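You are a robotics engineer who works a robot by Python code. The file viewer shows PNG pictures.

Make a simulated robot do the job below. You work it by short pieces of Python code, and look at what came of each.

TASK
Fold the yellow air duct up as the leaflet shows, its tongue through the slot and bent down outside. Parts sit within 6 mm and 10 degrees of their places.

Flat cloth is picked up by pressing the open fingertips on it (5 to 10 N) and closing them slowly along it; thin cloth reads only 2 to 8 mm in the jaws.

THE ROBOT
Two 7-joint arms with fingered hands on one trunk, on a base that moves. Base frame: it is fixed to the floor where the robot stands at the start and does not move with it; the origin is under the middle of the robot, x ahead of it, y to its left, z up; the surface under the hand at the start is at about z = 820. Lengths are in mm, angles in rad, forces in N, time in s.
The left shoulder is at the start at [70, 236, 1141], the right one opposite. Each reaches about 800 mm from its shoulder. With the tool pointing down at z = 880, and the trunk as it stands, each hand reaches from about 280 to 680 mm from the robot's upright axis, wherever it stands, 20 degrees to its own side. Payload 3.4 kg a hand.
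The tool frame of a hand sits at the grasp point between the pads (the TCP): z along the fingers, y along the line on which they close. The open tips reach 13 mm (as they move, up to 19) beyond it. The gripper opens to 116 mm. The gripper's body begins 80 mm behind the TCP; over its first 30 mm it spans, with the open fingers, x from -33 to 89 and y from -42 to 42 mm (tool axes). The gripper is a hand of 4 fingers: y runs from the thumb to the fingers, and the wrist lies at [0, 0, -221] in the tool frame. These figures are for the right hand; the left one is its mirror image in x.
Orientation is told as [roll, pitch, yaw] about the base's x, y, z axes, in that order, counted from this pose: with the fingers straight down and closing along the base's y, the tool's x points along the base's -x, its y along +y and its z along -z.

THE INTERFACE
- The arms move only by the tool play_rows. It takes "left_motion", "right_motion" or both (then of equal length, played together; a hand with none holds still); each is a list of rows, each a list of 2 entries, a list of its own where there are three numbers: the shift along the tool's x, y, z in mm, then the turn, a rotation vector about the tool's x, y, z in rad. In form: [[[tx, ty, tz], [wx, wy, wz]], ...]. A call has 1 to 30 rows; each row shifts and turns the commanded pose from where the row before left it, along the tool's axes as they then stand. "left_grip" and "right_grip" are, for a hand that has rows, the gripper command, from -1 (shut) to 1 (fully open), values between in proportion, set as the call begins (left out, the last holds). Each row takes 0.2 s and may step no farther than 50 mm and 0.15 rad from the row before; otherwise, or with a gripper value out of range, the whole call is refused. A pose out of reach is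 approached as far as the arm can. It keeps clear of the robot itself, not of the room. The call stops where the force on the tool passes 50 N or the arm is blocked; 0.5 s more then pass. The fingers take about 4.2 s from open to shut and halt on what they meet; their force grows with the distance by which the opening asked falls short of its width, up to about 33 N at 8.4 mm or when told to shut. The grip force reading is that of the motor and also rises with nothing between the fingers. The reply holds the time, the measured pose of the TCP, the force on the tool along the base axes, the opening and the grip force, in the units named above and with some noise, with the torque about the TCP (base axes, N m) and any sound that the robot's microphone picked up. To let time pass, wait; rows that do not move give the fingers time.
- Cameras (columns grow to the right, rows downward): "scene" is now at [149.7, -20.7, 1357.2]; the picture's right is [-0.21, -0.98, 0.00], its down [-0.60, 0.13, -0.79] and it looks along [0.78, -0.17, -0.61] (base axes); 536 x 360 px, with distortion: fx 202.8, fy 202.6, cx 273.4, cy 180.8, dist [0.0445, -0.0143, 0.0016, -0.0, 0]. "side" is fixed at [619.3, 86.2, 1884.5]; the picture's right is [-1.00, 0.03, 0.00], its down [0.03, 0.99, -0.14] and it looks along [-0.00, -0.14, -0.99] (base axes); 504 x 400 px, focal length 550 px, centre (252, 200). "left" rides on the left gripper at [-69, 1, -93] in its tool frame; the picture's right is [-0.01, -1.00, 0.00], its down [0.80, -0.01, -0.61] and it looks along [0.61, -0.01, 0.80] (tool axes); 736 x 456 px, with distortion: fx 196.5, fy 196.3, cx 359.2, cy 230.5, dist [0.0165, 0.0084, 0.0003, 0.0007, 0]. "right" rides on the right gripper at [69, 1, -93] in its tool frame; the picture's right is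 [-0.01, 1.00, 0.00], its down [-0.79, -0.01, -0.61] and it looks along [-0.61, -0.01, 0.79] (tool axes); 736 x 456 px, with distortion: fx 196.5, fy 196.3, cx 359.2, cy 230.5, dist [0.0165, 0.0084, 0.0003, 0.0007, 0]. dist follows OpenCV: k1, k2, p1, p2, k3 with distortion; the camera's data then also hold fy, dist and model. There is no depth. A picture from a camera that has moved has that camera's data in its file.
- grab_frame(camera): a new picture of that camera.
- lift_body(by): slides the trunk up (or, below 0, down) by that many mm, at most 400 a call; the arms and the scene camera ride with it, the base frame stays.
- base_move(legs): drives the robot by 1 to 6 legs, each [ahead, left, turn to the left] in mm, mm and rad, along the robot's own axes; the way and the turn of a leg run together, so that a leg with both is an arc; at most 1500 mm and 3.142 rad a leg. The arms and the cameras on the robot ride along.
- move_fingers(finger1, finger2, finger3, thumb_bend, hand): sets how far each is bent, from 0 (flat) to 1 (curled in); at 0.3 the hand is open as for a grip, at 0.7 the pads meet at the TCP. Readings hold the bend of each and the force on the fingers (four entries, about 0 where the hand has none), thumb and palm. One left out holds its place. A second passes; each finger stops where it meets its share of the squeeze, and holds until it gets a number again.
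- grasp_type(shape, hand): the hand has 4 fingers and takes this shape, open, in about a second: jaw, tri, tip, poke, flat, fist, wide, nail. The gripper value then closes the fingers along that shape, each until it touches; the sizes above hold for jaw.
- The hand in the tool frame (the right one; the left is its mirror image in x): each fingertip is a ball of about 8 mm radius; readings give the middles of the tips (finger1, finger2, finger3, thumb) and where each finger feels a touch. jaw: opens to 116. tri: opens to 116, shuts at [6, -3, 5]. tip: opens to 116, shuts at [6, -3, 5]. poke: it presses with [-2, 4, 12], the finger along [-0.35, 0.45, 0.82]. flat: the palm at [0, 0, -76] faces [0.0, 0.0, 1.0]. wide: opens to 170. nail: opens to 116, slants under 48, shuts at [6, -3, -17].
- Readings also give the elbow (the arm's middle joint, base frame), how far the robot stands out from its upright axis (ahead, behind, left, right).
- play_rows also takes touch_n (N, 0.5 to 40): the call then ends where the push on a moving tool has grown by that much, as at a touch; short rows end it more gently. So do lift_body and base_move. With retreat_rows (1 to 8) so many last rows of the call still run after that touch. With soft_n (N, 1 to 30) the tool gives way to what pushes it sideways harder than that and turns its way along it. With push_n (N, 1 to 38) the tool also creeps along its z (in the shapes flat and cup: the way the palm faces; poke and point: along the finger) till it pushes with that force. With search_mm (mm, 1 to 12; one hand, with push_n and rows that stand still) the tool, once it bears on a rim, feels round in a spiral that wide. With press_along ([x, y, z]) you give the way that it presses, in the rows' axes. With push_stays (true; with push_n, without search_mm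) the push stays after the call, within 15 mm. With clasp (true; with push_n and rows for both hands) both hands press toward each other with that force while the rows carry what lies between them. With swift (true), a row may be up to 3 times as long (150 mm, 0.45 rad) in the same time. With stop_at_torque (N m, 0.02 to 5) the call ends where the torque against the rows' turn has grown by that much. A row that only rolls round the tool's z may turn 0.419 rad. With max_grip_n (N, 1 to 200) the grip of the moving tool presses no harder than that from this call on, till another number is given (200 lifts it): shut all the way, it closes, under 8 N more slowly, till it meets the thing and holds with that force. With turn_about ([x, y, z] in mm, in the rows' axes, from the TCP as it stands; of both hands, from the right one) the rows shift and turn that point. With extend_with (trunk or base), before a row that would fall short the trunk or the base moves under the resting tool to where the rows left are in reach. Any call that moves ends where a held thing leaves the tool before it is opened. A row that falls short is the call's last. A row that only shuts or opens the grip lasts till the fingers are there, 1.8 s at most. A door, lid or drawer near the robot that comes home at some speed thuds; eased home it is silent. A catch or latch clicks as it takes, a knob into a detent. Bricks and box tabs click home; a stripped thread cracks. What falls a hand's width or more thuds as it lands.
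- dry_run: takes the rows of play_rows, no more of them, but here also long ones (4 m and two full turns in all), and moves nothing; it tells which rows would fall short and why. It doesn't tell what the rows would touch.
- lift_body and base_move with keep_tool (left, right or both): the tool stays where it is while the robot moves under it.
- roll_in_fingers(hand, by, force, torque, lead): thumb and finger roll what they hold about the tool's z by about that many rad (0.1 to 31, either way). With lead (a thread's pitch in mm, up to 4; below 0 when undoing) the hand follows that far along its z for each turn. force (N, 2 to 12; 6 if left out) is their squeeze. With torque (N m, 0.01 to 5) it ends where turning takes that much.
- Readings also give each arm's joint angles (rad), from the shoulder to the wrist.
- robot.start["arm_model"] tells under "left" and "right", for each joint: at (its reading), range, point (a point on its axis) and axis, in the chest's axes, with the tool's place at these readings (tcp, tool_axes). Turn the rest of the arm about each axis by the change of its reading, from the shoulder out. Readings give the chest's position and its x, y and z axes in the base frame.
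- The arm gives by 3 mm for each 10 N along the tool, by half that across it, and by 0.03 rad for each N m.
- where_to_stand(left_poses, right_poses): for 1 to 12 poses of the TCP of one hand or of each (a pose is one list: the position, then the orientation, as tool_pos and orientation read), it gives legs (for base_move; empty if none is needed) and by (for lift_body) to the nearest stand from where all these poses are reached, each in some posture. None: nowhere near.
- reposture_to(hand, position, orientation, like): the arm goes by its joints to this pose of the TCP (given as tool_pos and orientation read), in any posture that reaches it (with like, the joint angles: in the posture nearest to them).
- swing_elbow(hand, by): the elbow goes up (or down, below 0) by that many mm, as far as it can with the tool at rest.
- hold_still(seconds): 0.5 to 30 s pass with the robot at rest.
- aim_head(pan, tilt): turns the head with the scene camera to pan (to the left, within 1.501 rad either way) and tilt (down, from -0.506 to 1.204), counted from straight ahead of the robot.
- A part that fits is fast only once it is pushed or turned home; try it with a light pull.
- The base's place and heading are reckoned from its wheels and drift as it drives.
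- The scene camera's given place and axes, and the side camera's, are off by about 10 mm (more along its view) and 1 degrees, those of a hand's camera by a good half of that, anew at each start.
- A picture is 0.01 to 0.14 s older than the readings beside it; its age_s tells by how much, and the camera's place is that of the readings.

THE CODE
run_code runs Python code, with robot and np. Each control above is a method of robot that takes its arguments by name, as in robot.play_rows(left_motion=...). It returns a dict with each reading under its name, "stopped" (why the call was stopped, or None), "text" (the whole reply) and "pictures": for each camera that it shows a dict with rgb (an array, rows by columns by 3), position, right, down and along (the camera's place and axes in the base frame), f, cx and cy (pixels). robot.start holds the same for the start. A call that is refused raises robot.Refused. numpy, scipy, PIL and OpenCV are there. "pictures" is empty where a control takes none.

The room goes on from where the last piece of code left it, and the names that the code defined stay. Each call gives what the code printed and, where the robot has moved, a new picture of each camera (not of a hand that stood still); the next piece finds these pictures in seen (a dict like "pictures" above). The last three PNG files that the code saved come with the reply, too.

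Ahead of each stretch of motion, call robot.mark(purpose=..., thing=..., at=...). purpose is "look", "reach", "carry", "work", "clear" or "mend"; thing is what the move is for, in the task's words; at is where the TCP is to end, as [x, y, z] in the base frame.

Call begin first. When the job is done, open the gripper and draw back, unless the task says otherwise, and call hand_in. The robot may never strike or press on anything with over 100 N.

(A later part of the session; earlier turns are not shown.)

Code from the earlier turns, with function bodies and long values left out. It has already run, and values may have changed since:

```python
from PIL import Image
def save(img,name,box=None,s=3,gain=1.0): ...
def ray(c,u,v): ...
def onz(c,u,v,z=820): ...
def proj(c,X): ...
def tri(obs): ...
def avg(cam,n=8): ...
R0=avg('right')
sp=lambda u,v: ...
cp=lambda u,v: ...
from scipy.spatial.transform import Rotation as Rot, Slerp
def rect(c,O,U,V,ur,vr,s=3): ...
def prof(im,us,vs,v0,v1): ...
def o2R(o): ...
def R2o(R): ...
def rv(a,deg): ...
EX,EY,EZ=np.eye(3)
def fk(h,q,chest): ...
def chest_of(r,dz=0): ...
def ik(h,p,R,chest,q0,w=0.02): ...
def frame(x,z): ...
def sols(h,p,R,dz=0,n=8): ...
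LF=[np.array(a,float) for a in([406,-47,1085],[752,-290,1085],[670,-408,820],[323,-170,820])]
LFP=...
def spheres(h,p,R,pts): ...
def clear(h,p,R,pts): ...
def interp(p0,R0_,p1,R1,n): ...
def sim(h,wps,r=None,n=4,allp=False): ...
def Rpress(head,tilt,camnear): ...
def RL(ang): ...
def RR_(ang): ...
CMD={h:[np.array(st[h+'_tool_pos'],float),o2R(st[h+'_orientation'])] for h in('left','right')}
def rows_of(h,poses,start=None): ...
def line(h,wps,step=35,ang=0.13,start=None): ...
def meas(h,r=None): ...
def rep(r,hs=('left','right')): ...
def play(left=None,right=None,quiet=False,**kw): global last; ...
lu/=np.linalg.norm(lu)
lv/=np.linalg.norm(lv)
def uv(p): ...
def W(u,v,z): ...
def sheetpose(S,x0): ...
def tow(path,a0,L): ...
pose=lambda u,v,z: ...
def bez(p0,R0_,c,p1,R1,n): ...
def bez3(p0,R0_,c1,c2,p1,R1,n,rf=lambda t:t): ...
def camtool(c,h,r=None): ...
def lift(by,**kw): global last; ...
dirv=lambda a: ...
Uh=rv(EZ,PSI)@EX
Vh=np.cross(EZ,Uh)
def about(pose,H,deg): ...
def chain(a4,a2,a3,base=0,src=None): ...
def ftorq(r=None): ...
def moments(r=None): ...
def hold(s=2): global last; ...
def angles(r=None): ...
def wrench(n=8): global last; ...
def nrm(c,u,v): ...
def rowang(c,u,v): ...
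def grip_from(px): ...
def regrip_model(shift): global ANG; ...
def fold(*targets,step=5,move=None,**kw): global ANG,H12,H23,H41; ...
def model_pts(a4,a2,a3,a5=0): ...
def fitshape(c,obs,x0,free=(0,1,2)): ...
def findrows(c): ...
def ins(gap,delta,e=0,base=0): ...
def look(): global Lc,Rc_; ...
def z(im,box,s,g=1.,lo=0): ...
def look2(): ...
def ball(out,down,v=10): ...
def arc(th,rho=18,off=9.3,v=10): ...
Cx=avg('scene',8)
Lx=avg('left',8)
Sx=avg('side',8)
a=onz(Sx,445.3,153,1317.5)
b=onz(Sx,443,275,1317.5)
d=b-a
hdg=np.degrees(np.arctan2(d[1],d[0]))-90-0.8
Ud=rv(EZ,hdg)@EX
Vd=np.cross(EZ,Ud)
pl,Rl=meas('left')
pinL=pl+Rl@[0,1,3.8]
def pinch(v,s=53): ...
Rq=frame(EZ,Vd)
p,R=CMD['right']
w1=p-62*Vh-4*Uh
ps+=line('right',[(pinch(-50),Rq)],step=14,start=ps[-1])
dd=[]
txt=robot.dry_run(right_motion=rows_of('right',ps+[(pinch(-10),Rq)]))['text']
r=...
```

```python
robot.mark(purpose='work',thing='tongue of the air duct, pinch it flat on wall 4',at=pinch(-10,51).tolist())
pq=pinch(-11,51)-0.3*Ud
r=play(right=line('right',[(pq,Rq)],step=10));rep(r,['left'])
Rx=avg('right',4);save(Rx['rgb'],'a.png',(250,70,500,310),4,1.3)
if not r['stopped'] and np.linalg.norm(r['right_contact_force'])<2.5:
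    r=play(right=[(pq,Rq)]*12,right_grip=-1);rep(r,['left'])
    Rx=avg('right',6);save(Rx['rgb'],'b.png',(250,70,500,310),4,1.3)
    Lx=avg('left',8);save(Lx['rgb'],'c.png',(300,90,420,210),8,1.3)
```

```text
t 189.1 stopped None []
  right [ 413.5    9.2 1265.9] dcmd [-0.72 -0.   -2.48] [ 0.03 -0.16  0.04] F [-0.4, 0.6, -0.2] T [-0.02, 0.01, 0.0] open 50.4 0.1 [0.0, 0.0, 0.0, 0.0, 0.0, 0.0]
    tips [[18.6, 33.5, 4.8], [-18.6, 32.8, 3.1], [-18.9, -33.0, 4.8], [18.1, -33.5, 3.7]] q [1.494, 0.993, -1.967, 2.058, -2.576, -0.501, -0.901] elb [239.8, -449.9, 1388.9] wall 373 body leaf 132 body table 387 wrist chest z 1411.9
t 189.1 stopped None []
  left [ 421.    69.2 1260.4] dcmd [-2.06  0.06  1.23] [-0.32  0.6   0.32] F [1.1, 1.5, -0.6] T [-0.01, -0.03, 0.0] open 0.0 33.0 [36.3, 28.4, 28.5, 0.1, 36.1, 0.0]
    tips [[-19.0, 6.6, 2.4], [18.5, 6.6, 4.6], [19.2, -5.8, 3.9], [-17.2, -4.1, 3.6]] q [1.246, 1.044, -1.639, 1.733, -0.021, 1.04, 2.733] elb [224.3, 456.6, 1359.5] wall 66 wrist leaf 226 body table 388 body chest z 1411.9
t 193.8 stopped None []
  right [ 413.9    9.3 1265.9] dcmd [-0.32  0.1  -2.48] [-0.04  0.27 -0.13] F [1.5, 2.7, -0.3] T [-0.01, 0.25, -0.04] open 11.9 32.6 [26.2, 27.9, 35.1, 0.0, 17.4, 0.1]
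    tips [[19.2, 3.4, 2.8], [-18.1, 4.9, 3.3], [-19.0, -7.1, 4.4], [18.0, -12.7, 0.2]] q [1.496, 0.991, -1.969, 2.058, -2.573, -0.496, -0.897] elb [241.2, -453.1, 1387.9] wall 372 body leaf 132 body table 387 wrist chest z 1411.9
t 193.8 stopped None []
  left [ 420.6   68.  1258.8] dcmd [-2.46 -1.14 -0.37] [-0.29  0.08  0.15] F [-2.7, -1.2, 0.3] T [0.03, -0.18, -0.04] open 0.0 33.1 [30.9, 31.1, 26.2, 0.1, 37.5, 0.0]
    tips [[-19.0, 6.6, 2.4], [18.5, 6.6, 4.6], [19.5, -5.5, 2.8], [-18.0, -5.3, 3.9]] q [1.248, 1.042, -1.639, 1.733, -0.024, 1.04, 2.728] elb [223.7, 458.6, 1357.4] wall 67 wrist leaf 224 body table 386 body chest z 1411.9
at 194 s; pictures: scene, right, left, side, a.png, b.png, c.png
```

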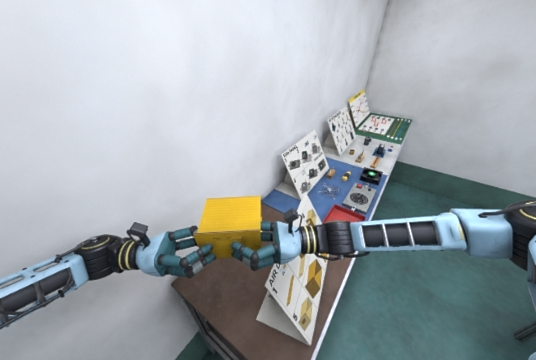

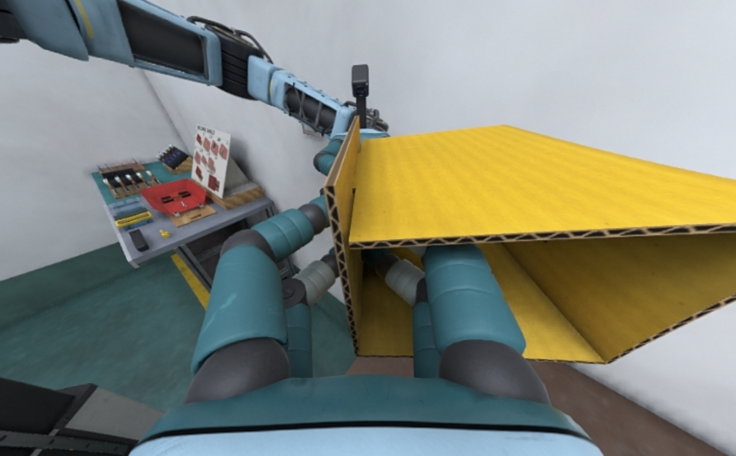

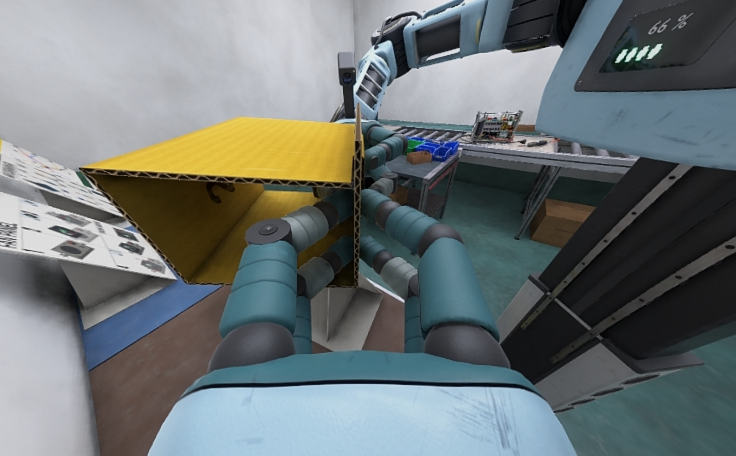

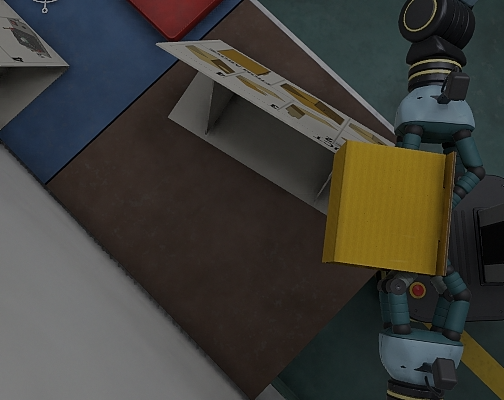

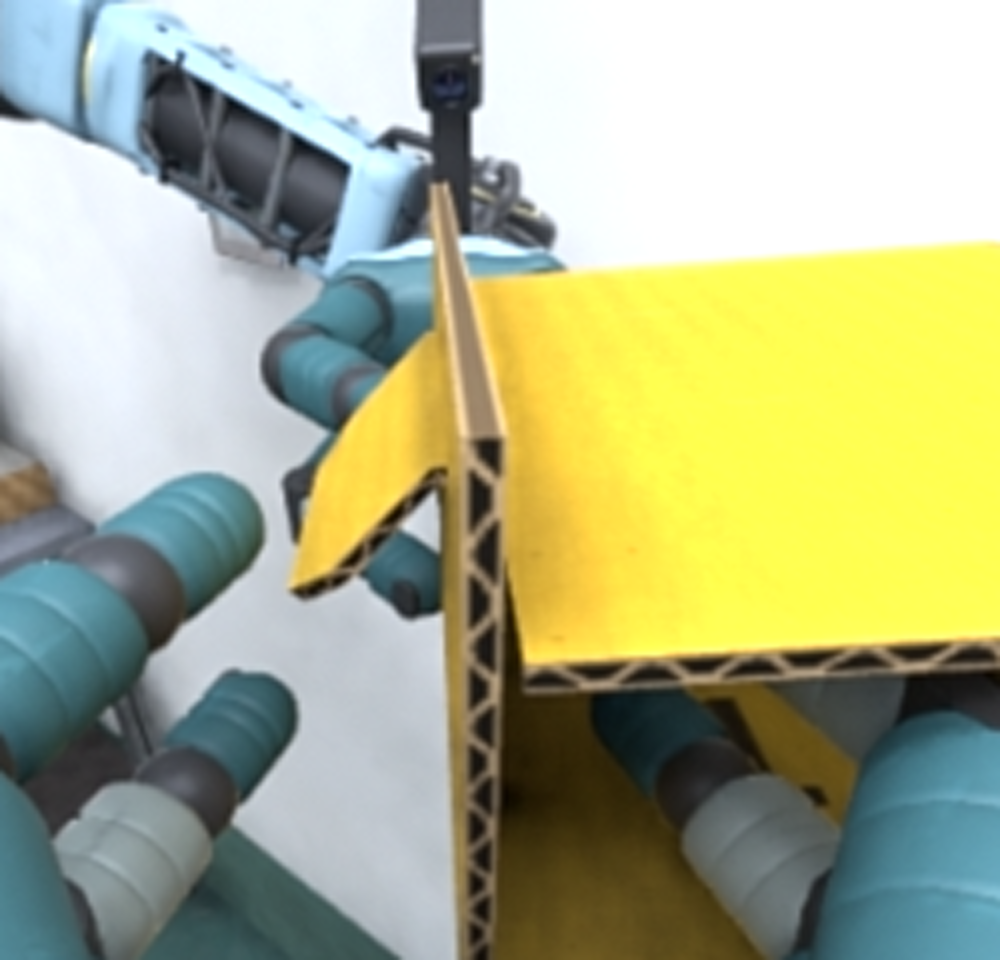

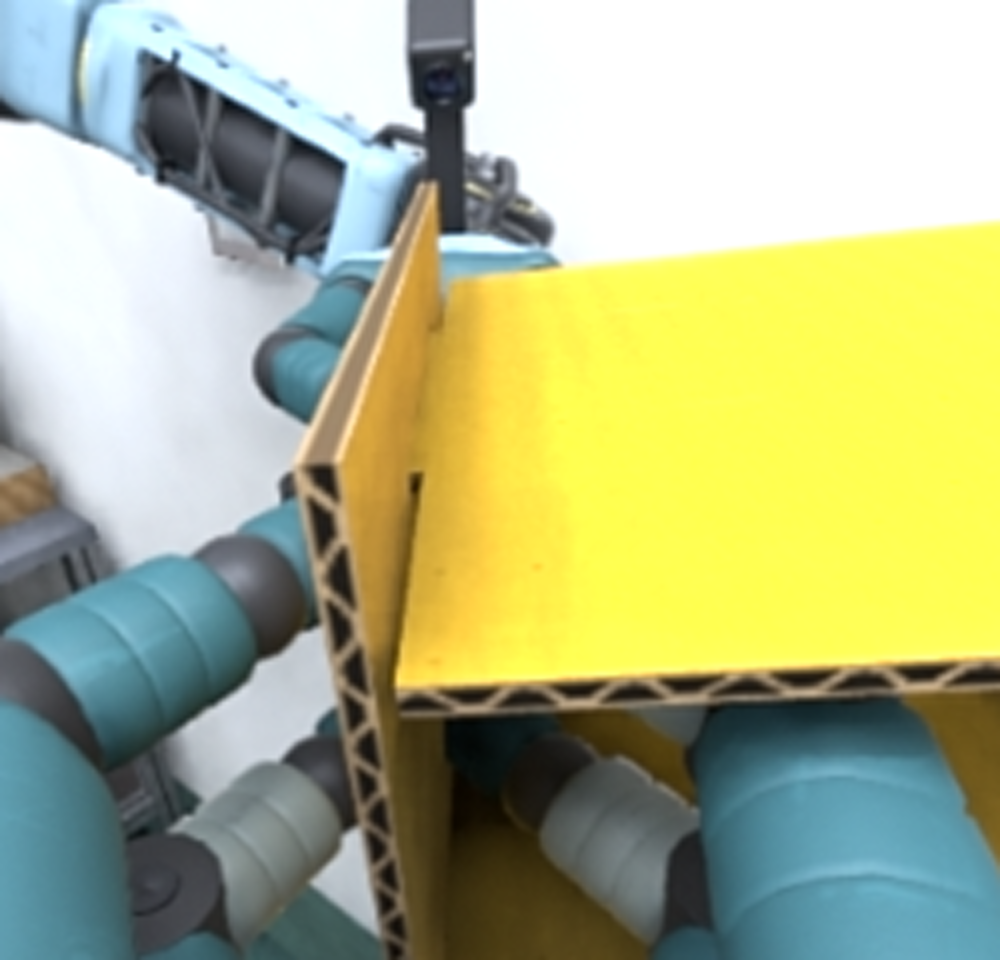

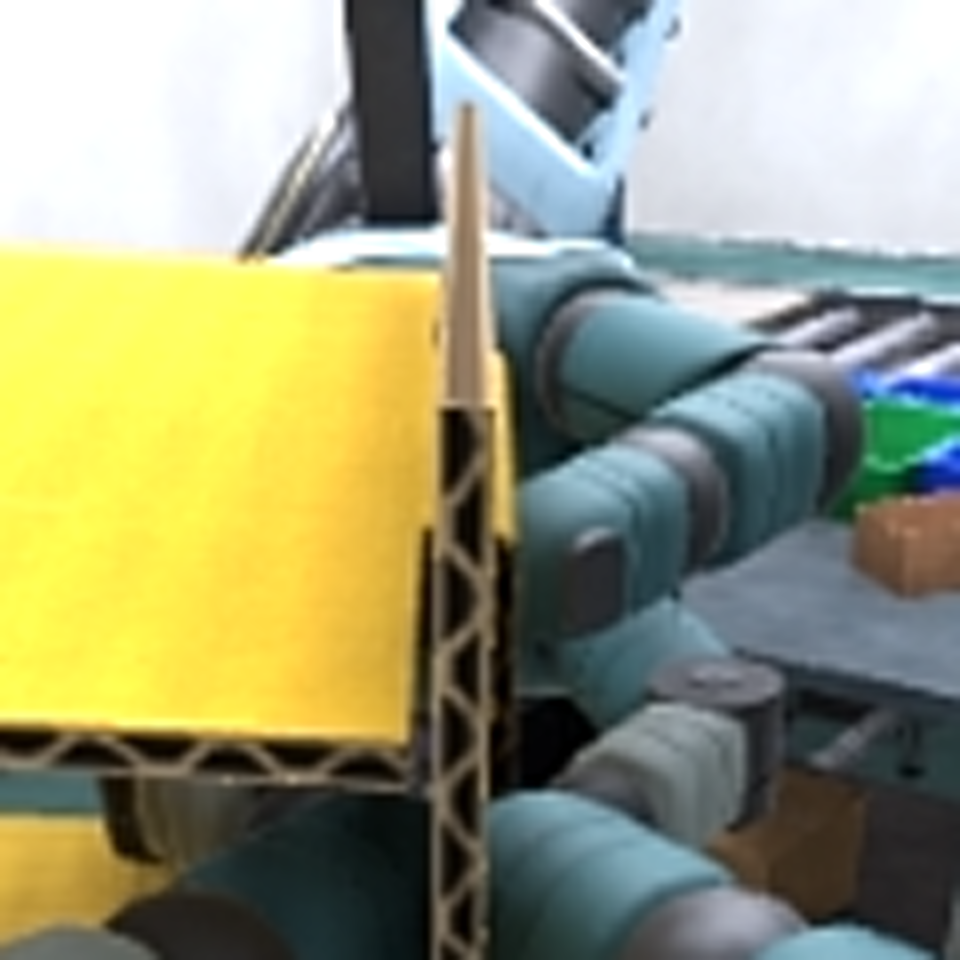

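```python
for i in range(3):
    last=robot.hold_still(seconds=5);print(last['t'],last['right_finger forces'],last['right_fingertips'],[l for l in last['text'].split('\n') if 'heard' in l])
Lx=avg('left',8);save(Lx['rgb'],'a.png',(60,80,420,320),3.5,1.3)
robot.mark(purpose='clear',thing='tongue of the air duct',at=pinch(-110,51).tolist())
r=play(right=[(pq,Rq)]*8,right_grip=-0.05);rep(r,['left'])
Rx=avg('right',8);save(Rx['rgb'],'b.png',(250,70,500,310),4,1.3)
Lx=avg('left',10);save(Lx['rgb'],'c.png',(60,80,420,320),4,1.3)
```

```text
198.8 [26.0, 29.9, 38.2, 0.1, 15.9, 0.1] [[19.2, 3.4, 2.8], [-18.1, 4.9, 3.3], [-19.0, -7.1, 4.4], [18.0, -12.7, 0.2]] []
203.8 [25.0, 30.4, 39.0, 0.1, 14.9, 0.1] [[19.2, 3.4, 2.8], [-18.1, 4.9, 3.3], [-18.8, -6.0, 3.0], [17.7, -13.2, 2.3]] []
208.8 [24.5, 31.2, 39.3, 0.1, 14.9, 0.0] [[19.2, 3.4, 2.8], [-18.1, 4.9, 3.3], [-18.8, -6.0, 3.0], [17.7, -13.2, 2.3]] []
t 211.6 stopped None []
  right [ 413.4    8.8 1266.1] dcmd [-0.82 -0.4  -2.28] [ 0.07 -0.21 -0.19] F [-0.2, 0.5, 0.5] T [-0.01, 0.01, 0.02] open 55.2 0.0 [0.0, 0.1, 0.0, 0.0, 0.0, 0.0]
    tips [[18.0, 36.8, 5.2], [-18.4, 35.8, 4.3], [-19.6, -35.4, 4.3], [19.3, -35.7, 4.5]] q [1.494, 0.993, -1.967, 2.058, -2.576, -0.499, -0.902] elb [241.8, -450.9, 1390.2] wall 373 body leaf 133 body table 387 wrist chest z 1411.9
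t 211.6 stopped None []
  left [ 421.3   69.7 1259.5] dcmd [-1.76  0.56  0.33] [-0.34  0.55  0.32] F [-0.6, -0.1, 0.3] T [-0.02, 0.04, 0.01] open 0.0 32.7 [34.7, 29.9, 28.0, 0.0, 36.5, 0.1]
    tips [[-19.0, 6.6, 2.4], [18.5, 6.6, 4.6], [19.5, -5.5, 2.8], [-17.8, -4.3, 2.9]] q [1.246, 1.044, -1.639, 1.731, -0.021, 1.04, 2.733] elb [223.6, 456.2, 1360.6] wall 66 wrist leaf 226 body table 387 body chest z 1411.9
at 212 s; pictures: scene, right, left, side, a.png, b.png, c.png
```

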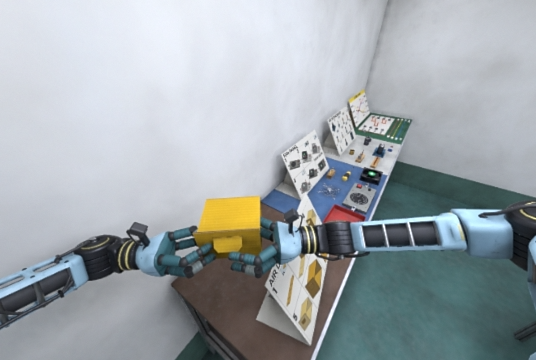

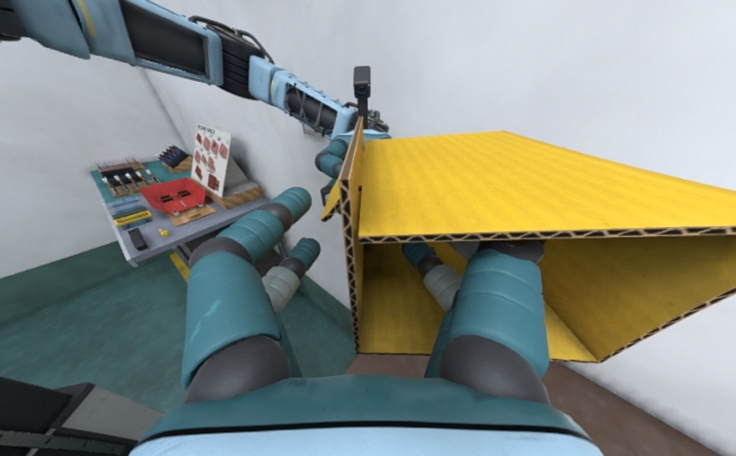

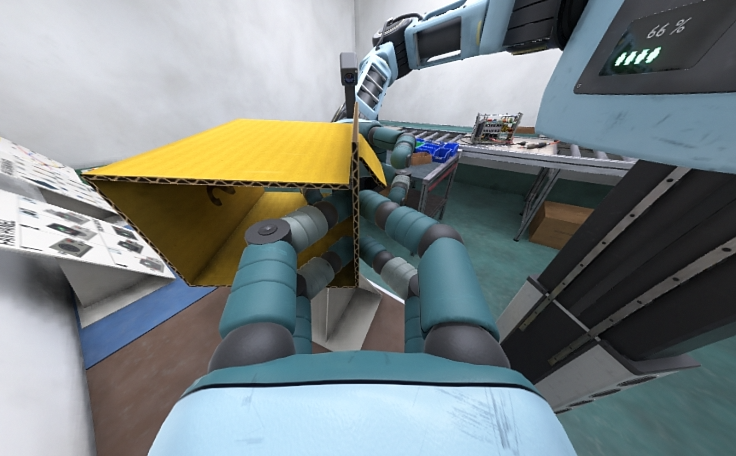

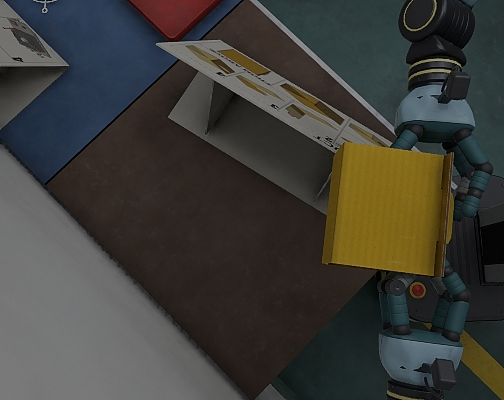

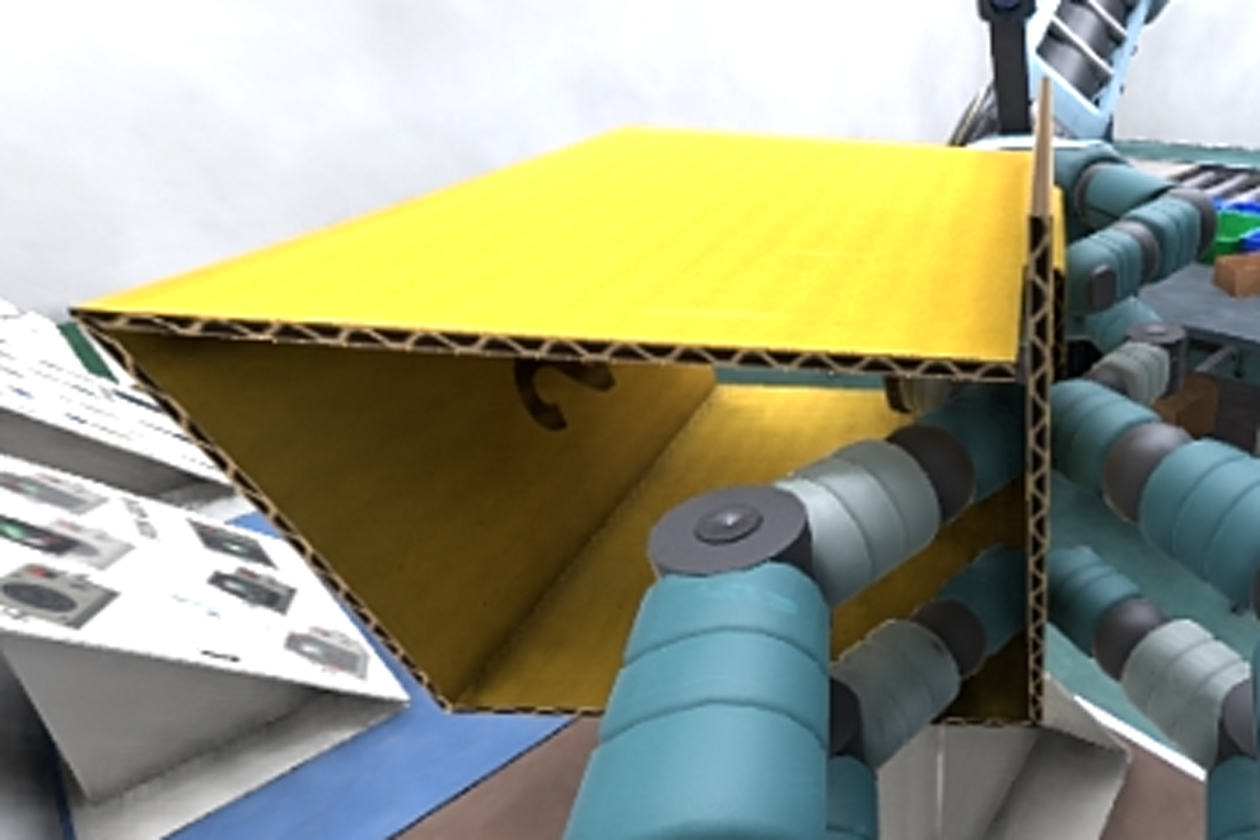

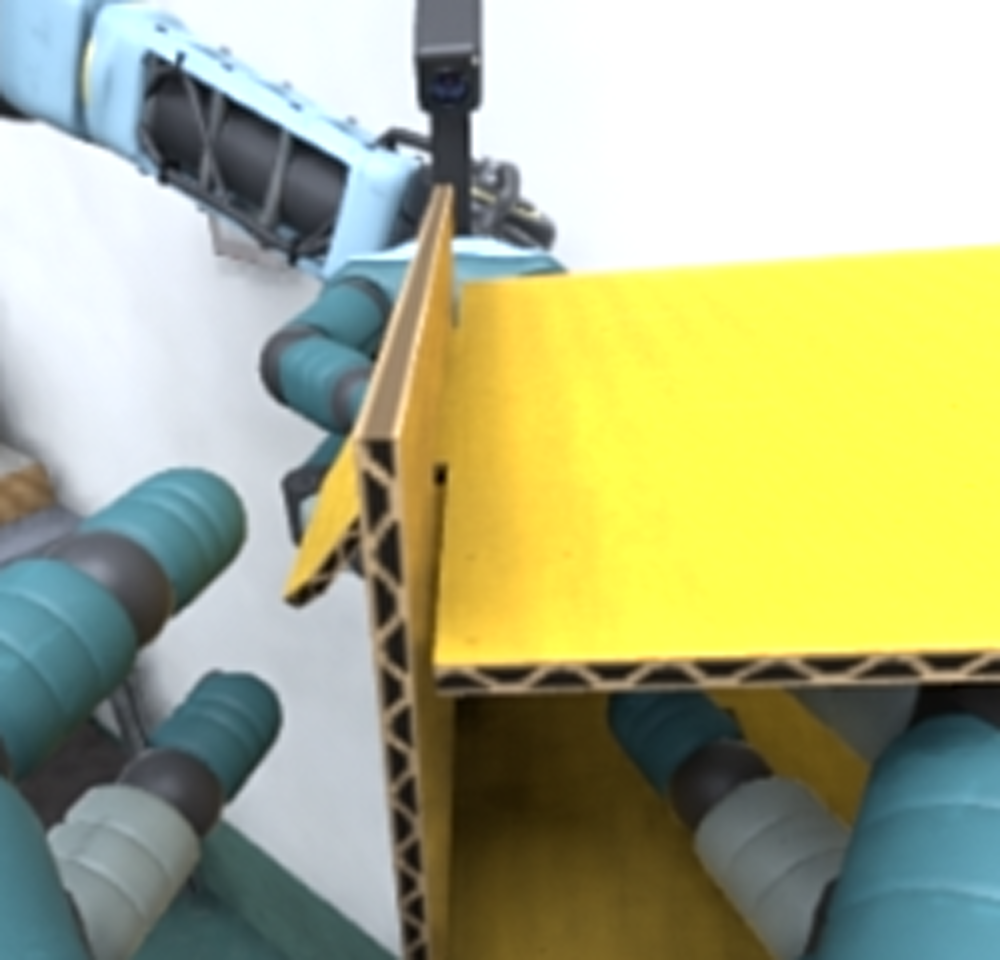

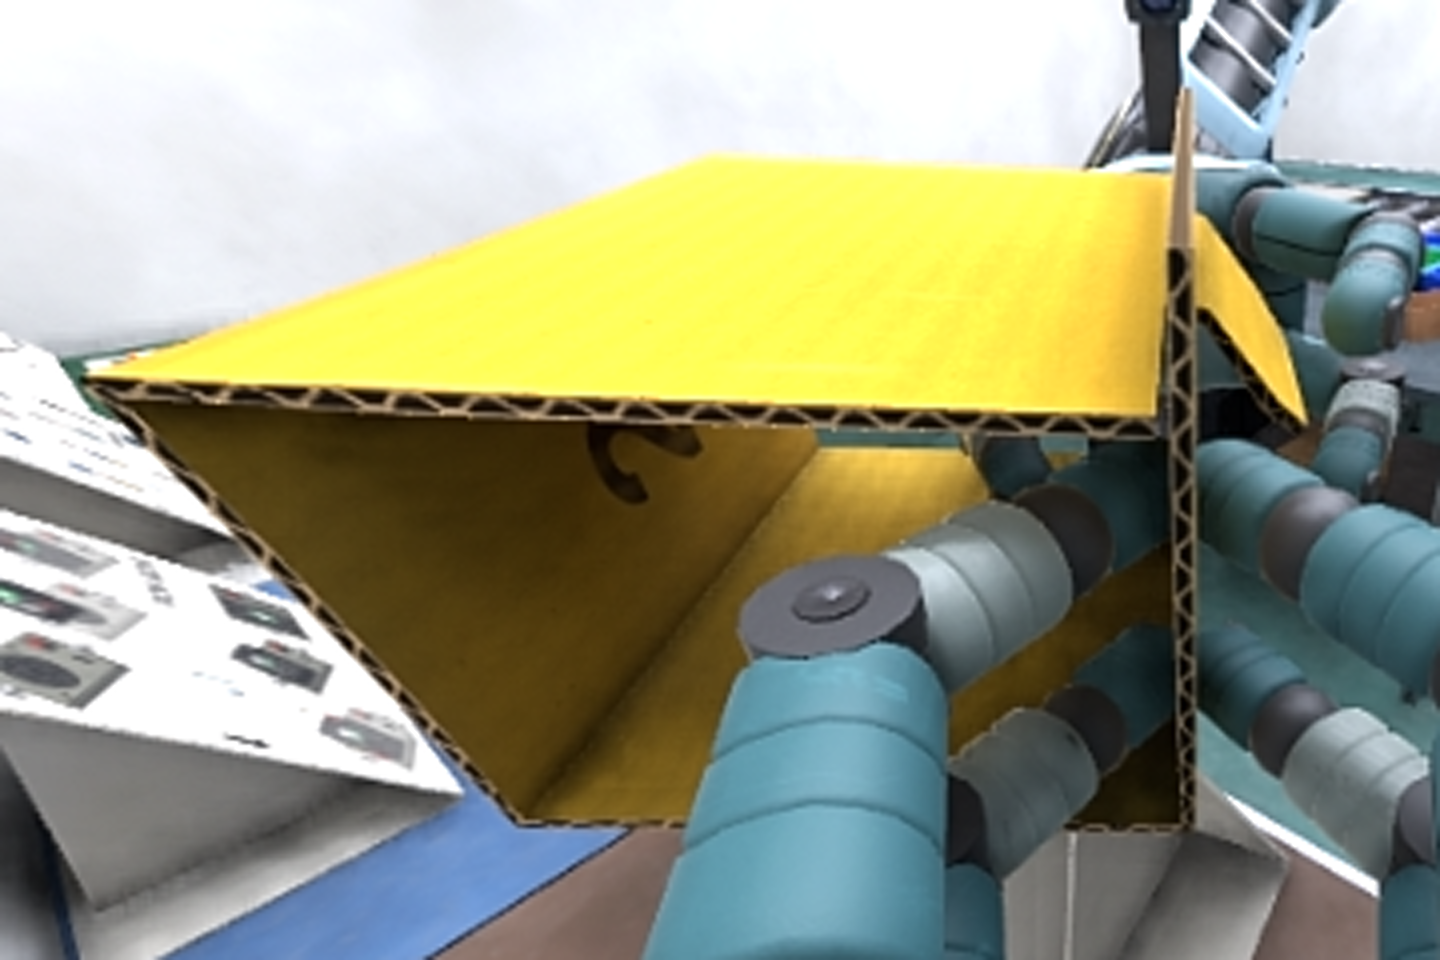

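```python
c4=lambda u,v:(60+(u+.5)/4-.5,80+(v+.5)/4-.5)
obs={'topR':c4(1185,88),'topL':c4(1181,250),'h41L':c4(1185,827),'h12L':c4(522,823),'h23L':c4(105,388),'h23R':c4(714,157),'shL':c4(1155,427),'h12R':c4(815,448),'tipL':c4(1303,426),'thL':c4(1200,315)}
a,pose=fitshape(Lx,obs,[90,90,90,50],free=(0,1,2,3))
M=model_pts(*a);M0=model_pts(90,90,90,90)
for k in('topL','h23L','shL','thL','tipL'): print(k,(M[k]-M0[k]))
save(Lx['rgb'],'b.png',(330,120,410,200),12,1.3)
im=rect(R0,LF[3],lu,lv,(0,290),(0,150),5)[0];save(im,'a.png',None,1,1.15)
```

```text
angles [91.77 88.33 91.97 48.63] rms 0.57
topL [ 2.87  0.   -0.04]
h23L [ 2.18  0.   -0.03]
shL [ 2.18  0.   -0.61]
thL [ 2.18  0.   -0.64]
tipL [-16.08   0.     6.2 ]
at 212 s; pictures: b.png, a.png
```

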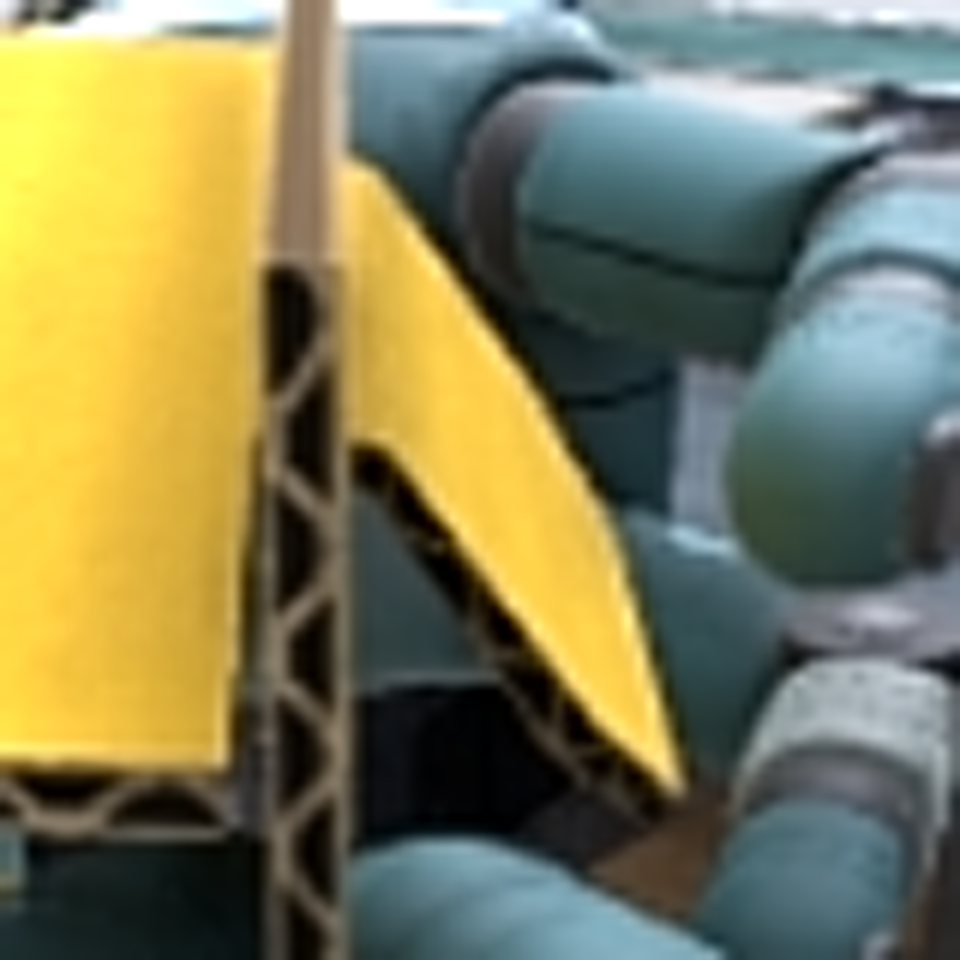

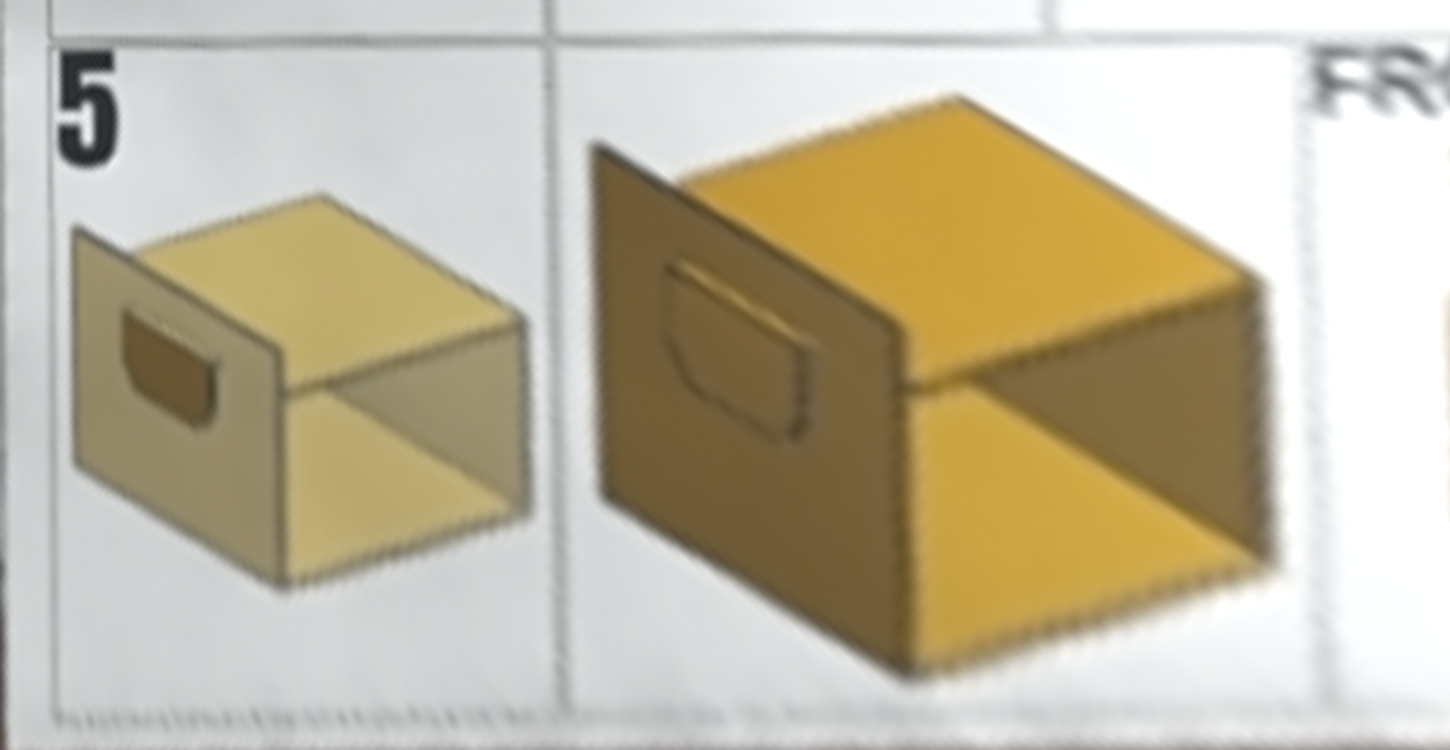

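```python
Rcam=np.array([Lx['right'],Lx['down'],Lx['along']]).T;Rd=Rcam@Rot.from_rotvec(pose[:3]).as_matrix()
print('duct axes',Rot.from_matrix(Rd).as_euler('xyz',degrees=True))
Q=rv(EZ,8)@Rd.T;Rdown=Q@CMD['left'][1]
Pdown=W(-75,-100,857.5);print(Pdown,Rdown)
p,R=CMD['right']
psr=line('right',[(p-30*Vd,R)],step=15)+line('right',[(p-190*Vd-10*Ud,R)],step=27,start=(p-30*Vd,R))
psl=[tuple(CMD['left'])]*4+line('left',[(np.array([Pdown[0]-6,Pdown[1]+4,1170]),Rdown)],step=18,ang=0.06)
sim('left',[('up',*psl[-1],0),('low',psl[-1][0]+[0,0,-230],Rdown,-230),('down',Pdown,Rdown,-230),('out',Pdown+Rdown@[0,0,-42],Rdown,-230)],r=last)
sim('right',[('out',*psr[-1],0),('low',psr[-1][0]+[0,0,-230],R,-230)],r=last)
print('right tips to leaflet',min(np.linalg.norm(LFP-(psr[-1][0]+[0,0,-230]+R@t),axis=1).min() for t in([19,45,5],[-19,45,5])))
txt=robot.dry_run(left_motion=rows_of('left',psl),right_motion=rows_of('right',psr+[psr[-1]]*(len(psl)-len(psr))))['text'];print(txt)
if txt.startswith('every'):
    robot.mark(purpose='carry',thing='folded air duct, to the table',at=Pdown.tolist())
    r=play(left=psl,right=psr)
```

```text
duct axes [-2.24 -2.91 -9.15]
[471.84  93.57 857.5 ] [[-0.01  0.99  0.13]
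 [ 0.03  0.13 -0.99]
 [-1.   -0.01 -0.04]]
up [ 466.   98. 1170.] [ 1.1   1.03 -1.7   1.6   0.14  0.88  2.5 ] err 0.0 0.0 elb [ 215.  455. 1334.] wall 59 wrist leaf 211 body table 303 body
low [466.  98. 940.] [ 1.13  1.03 -1.74  1.6   0.16  0.88  2.48] err 0.0 0.0 elb [ 217.  455. 1107.] wall 59 wrist leaf 229 cam table 77 body
down [472.  94. 858.] [ 0.98  0.83 -1.75  1.29  0.21  1.01  2.34] err 0.0 0.0 elb [ 238.  419. 1064.] wall 57 wrist leaf 260 cam table 0 body
out [466. 135. 859.] [ 0.99  0.91 -1.76  1.27  0.2   1.1   2.34] err 0.0 0.0 elb [ 227.  433. 1072.] wall 32 wrist leaf 294 cam table 25 body
out [ 382. -178. 1268.] [ 1.98  1.41 -2.56  1.95 -2.85 -1.06 -0.7 ] err 10.3 3.8 elb [ 136. -504. 1414.] wall 524 body leaf 226 body table 378 wrist
low [ 382. -178. 1038.] [ 1.98  1.41 -2.56  1.95 -2.85 -1.06 -0.7 ] err 10.3 3.8 elb [ 136. -504. 1184.] wall 524 body leaf 108 body table 159 wrist
right tips to leaflet 52.23384135154332
right hand would fall short: row 7, 8 (row 7: joint 3, 5 at its end (1 is at the shoulder); short by 11.0 mm and 0.0 rad; another posture of the arm reaches the last pose; with extend_with the robot looks for a place from which the rows are in reach)
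left fingertips at the last pose, as now bent (base frame): [[471.0, 95.0, 1188.0], [470.0, 95.0, 1150.0], [458.0, 95.0, 1150.0], [460.0, 94.0, 1187.0]]
right fingertips at the last pose, as now bent (base frame): [[420.0, -178.0, 1286.0], [420.0, -179.0, 1248.0], [349.0, -171.0, 1248.0], [348.0, -170.0, 1286.0]]
at 212 s; pictures: scene, side
```

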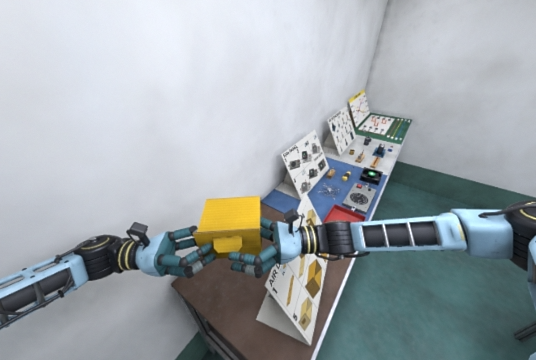

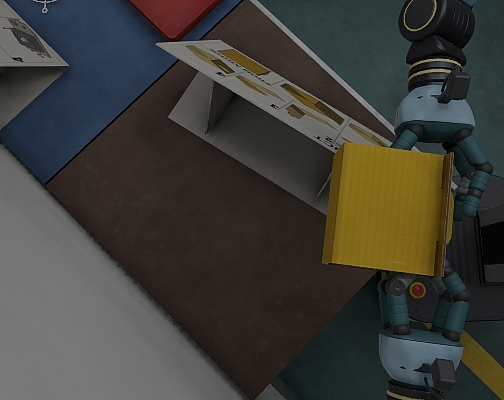

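```python
p,R=CMD['right'];w1=p-78*Vd
psr=line('right',[(w1,R)],step=16)+bez(w1,R,w1-60*Vd,[400,-175,1350],rv(EZ,-25)@R,6)
psl=[tuple(CMD['left'])]*5+line('left',[(np.array([Pdown[0]-6,Pdown[1]+4,1170]),Rdown)],step=18,ang=0.06)
n=max(len(psl),len(psr));psl+=[psl[-1]]*(n-len(psl));psr+=[psr[-1]]*(n-len(psr))
txt=robot.dry_run(left_motion=rows_of('left',psl),right_motion=rows_of('right',psr))['text'];print(txt)
if txt.startswith('every'):
    robot.mark(purpose='carry',thing='folded air duct, to the table',at=Pdown.tolist())
    r=play(left=psl,right=psr)
    if not r['stopped']: r=lift(-215)
```

```text
every row is in reach
left fingertips at the last pose, as now bent (base frame): [[471.0, 95.0, 1188.0], [470.0, 95.0, 1150.0], [458.0, 95.0, 1150.0], [460.0, 94.0, 1187.0]]
right fingertips at the last pose, as now bent (base frame): [[435.0, -190.0, 1368.0], [434.0, -191.0, 1330.0], [374.0, -154.0, 1330.0], [373.0, -152.0, 1368.0]]
t 214.6 stopped None []
  left [ 464.2   97.9 1168.7] dcmd [-1.64  0.33 -1.3 ] [0.01 0.41 0.14] F [-0.3, -0.2, -1.5] T [0.04, 0.0, 0.02] open 0.0 33.2 [34.0, 29.0, 28.7, 0.0, 34.3, 0.0]
    tips [[-18.9, 8.1, 3.2], [18.5, 6.6, 4.6], [19.1, -5.2, 3.8], [-19.4, -4.0, 3.5]] q [1.047, 1.045, -1.634, 1.625, 0.096, 0.866, 2.524] elb [210.7, 459.0, 1328.1] wall 63 wrist leaf 211 body table 302 body chest z 1412.0
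  right [ 400.8 -178.6 1349.7] dcmd [ 0.8 -3.6 -0.3] [-0.08  0.06 -0.22] F [-0.2, -0.2, 0.3] T [0.0, 0.0, -0.01] open 55.2 0.1 [0.0, 0.0, 0.0, 0.1, 0.0, 0.1]
    tips [[18.0, 36.8, 5.2], [-18.4, 35.8, 4.3], [-19.6, -35.4, 4.3], [19.3, -35.7, 4.5]] q [1.197, 1.862, -1.487, 2.435, -2.766, -0.485, -0.574] elb [22.1, -505.6, 1433.2] wall 531 body leaf 286 body table 478 body chest z 1412.0
t 217.7 stopped None []
  left [462.8  97.4 955.4] dcmd [-3.04 -0.17  0.4 ] [0.07 0.4  0.25] F [0.1, -0.3, -0.5] T [0.02, -0.01, -0.04] open 0.0 32.9 [33.7, 29.5, 28.2, 0.1, 34.9, 0.1]
    tips [[-18.9, 8.1, 3.2], [18.5, 6.6, 4.6], [19.7, -5.4, 3.5], [-19.0, -4.0, 2.7]] q [1.047, 1.051, -1.63, 1.632, 0.093, 0.862, 2.527] elb [208.0, 459.9, 1116.1] wall 63 wrist leaf 224 cam table 92 body chest z 1197.8
  right [ 399.  -177.4 1136.3] dcmd [-1.  -2.4  1.3] [ 0.02  0.04 -0.29] F [0.5, -0.5, -0.8] T [-0.04, -0.03, 0.0] open 55.2 0.1 [0.0, 0.1, 0.0, 0.0, 0.1, 0.1]
    tips [[18.0, 36.8, 5.2], [-18.4, 35.8, 4.3], [-19.6, -35.4, 4.3], [19.3, -35.7, 4.5]] q [1.211, 1.862, -1.499, 2.436, -2.768, -0.485, -0.572] elb [20.9, -503.4, 1216.5] wall 532 body leaf 157 body table 264 body chest z 1197.8
at 218 s; pictures: scene, right, left, side
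```

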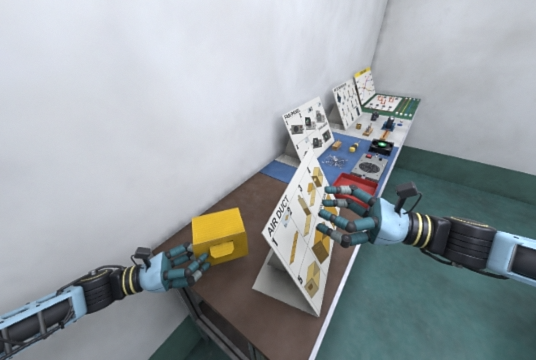

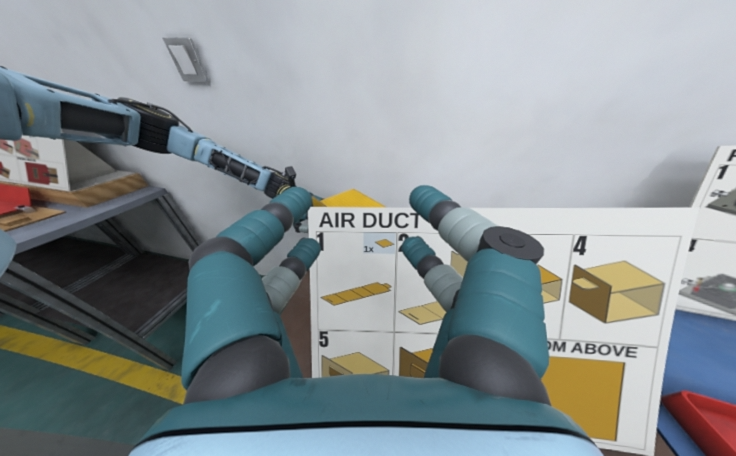

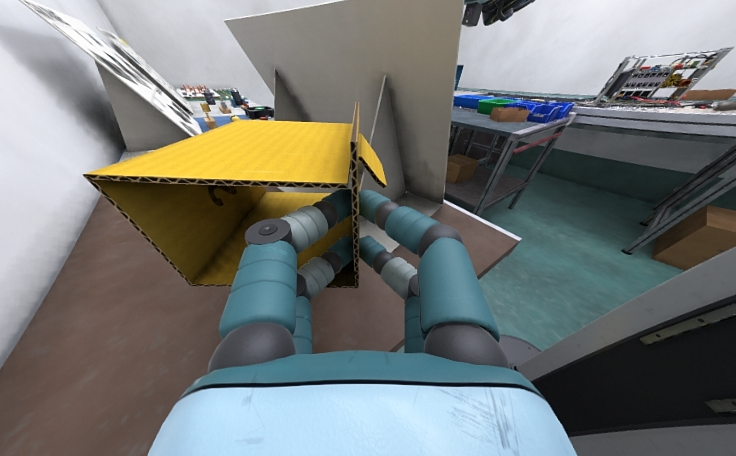

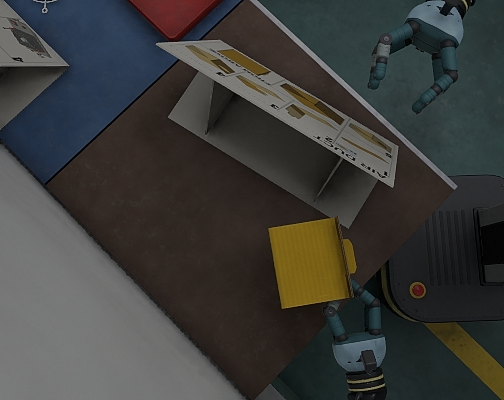

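```python
r=play(left=line('left',[(Pdown+[0,0,26],Rdown)],step=18),quiet=True)
r=play(left=line('left',[(Pdown+[0,0,-9],Rdown)],step=2.2),touch_n=2.5)
Sx=avg('side',6);Cx=avg('scene',6)
Image.fromarray(np.hstack([z(Sx['rgb'],(250,190,410,390),4,2.0),z(Cx['rgb'],(110,160,310,360),4,1.2)])).save('a.png')
Lx=avg('left',6);save(Lx['rgb'],'b.png',(60,80,520,380),3,1.3)
```

```text
t 223.0 stopped stopped in row 14 (left hand): the force on the tool changed by as much as was asked; the commanded pose now lies on the row's line, as far along as the tool got []
  left [467.8  93.8 855.7] dcmd [0. 0. 0.] [0. 0. 0.] F [0.8, -0.2, 1.4] T [-0.18, -0.02, 0.06] open 0.0 33.3 [34.8, 28.9, 27.9, 0.0, 35.5, 0.0]
    tips [[-18.9, 8.1, 3.2], [18.5, 6.6, 4.6], [18.8, -5.4, 4.4], [-18.2, -4.2, 3.3]] q [0.867, 0.819, -1.623, 1.257, 0.12, 1.018, 2.36] elb [229.0, 415.4, 1060.2] wall 62 wrist leaf 260 cam table 0 body chest z 1198.0
at 223 s; pictures: scene, right, left, side, a.png, b.png
```

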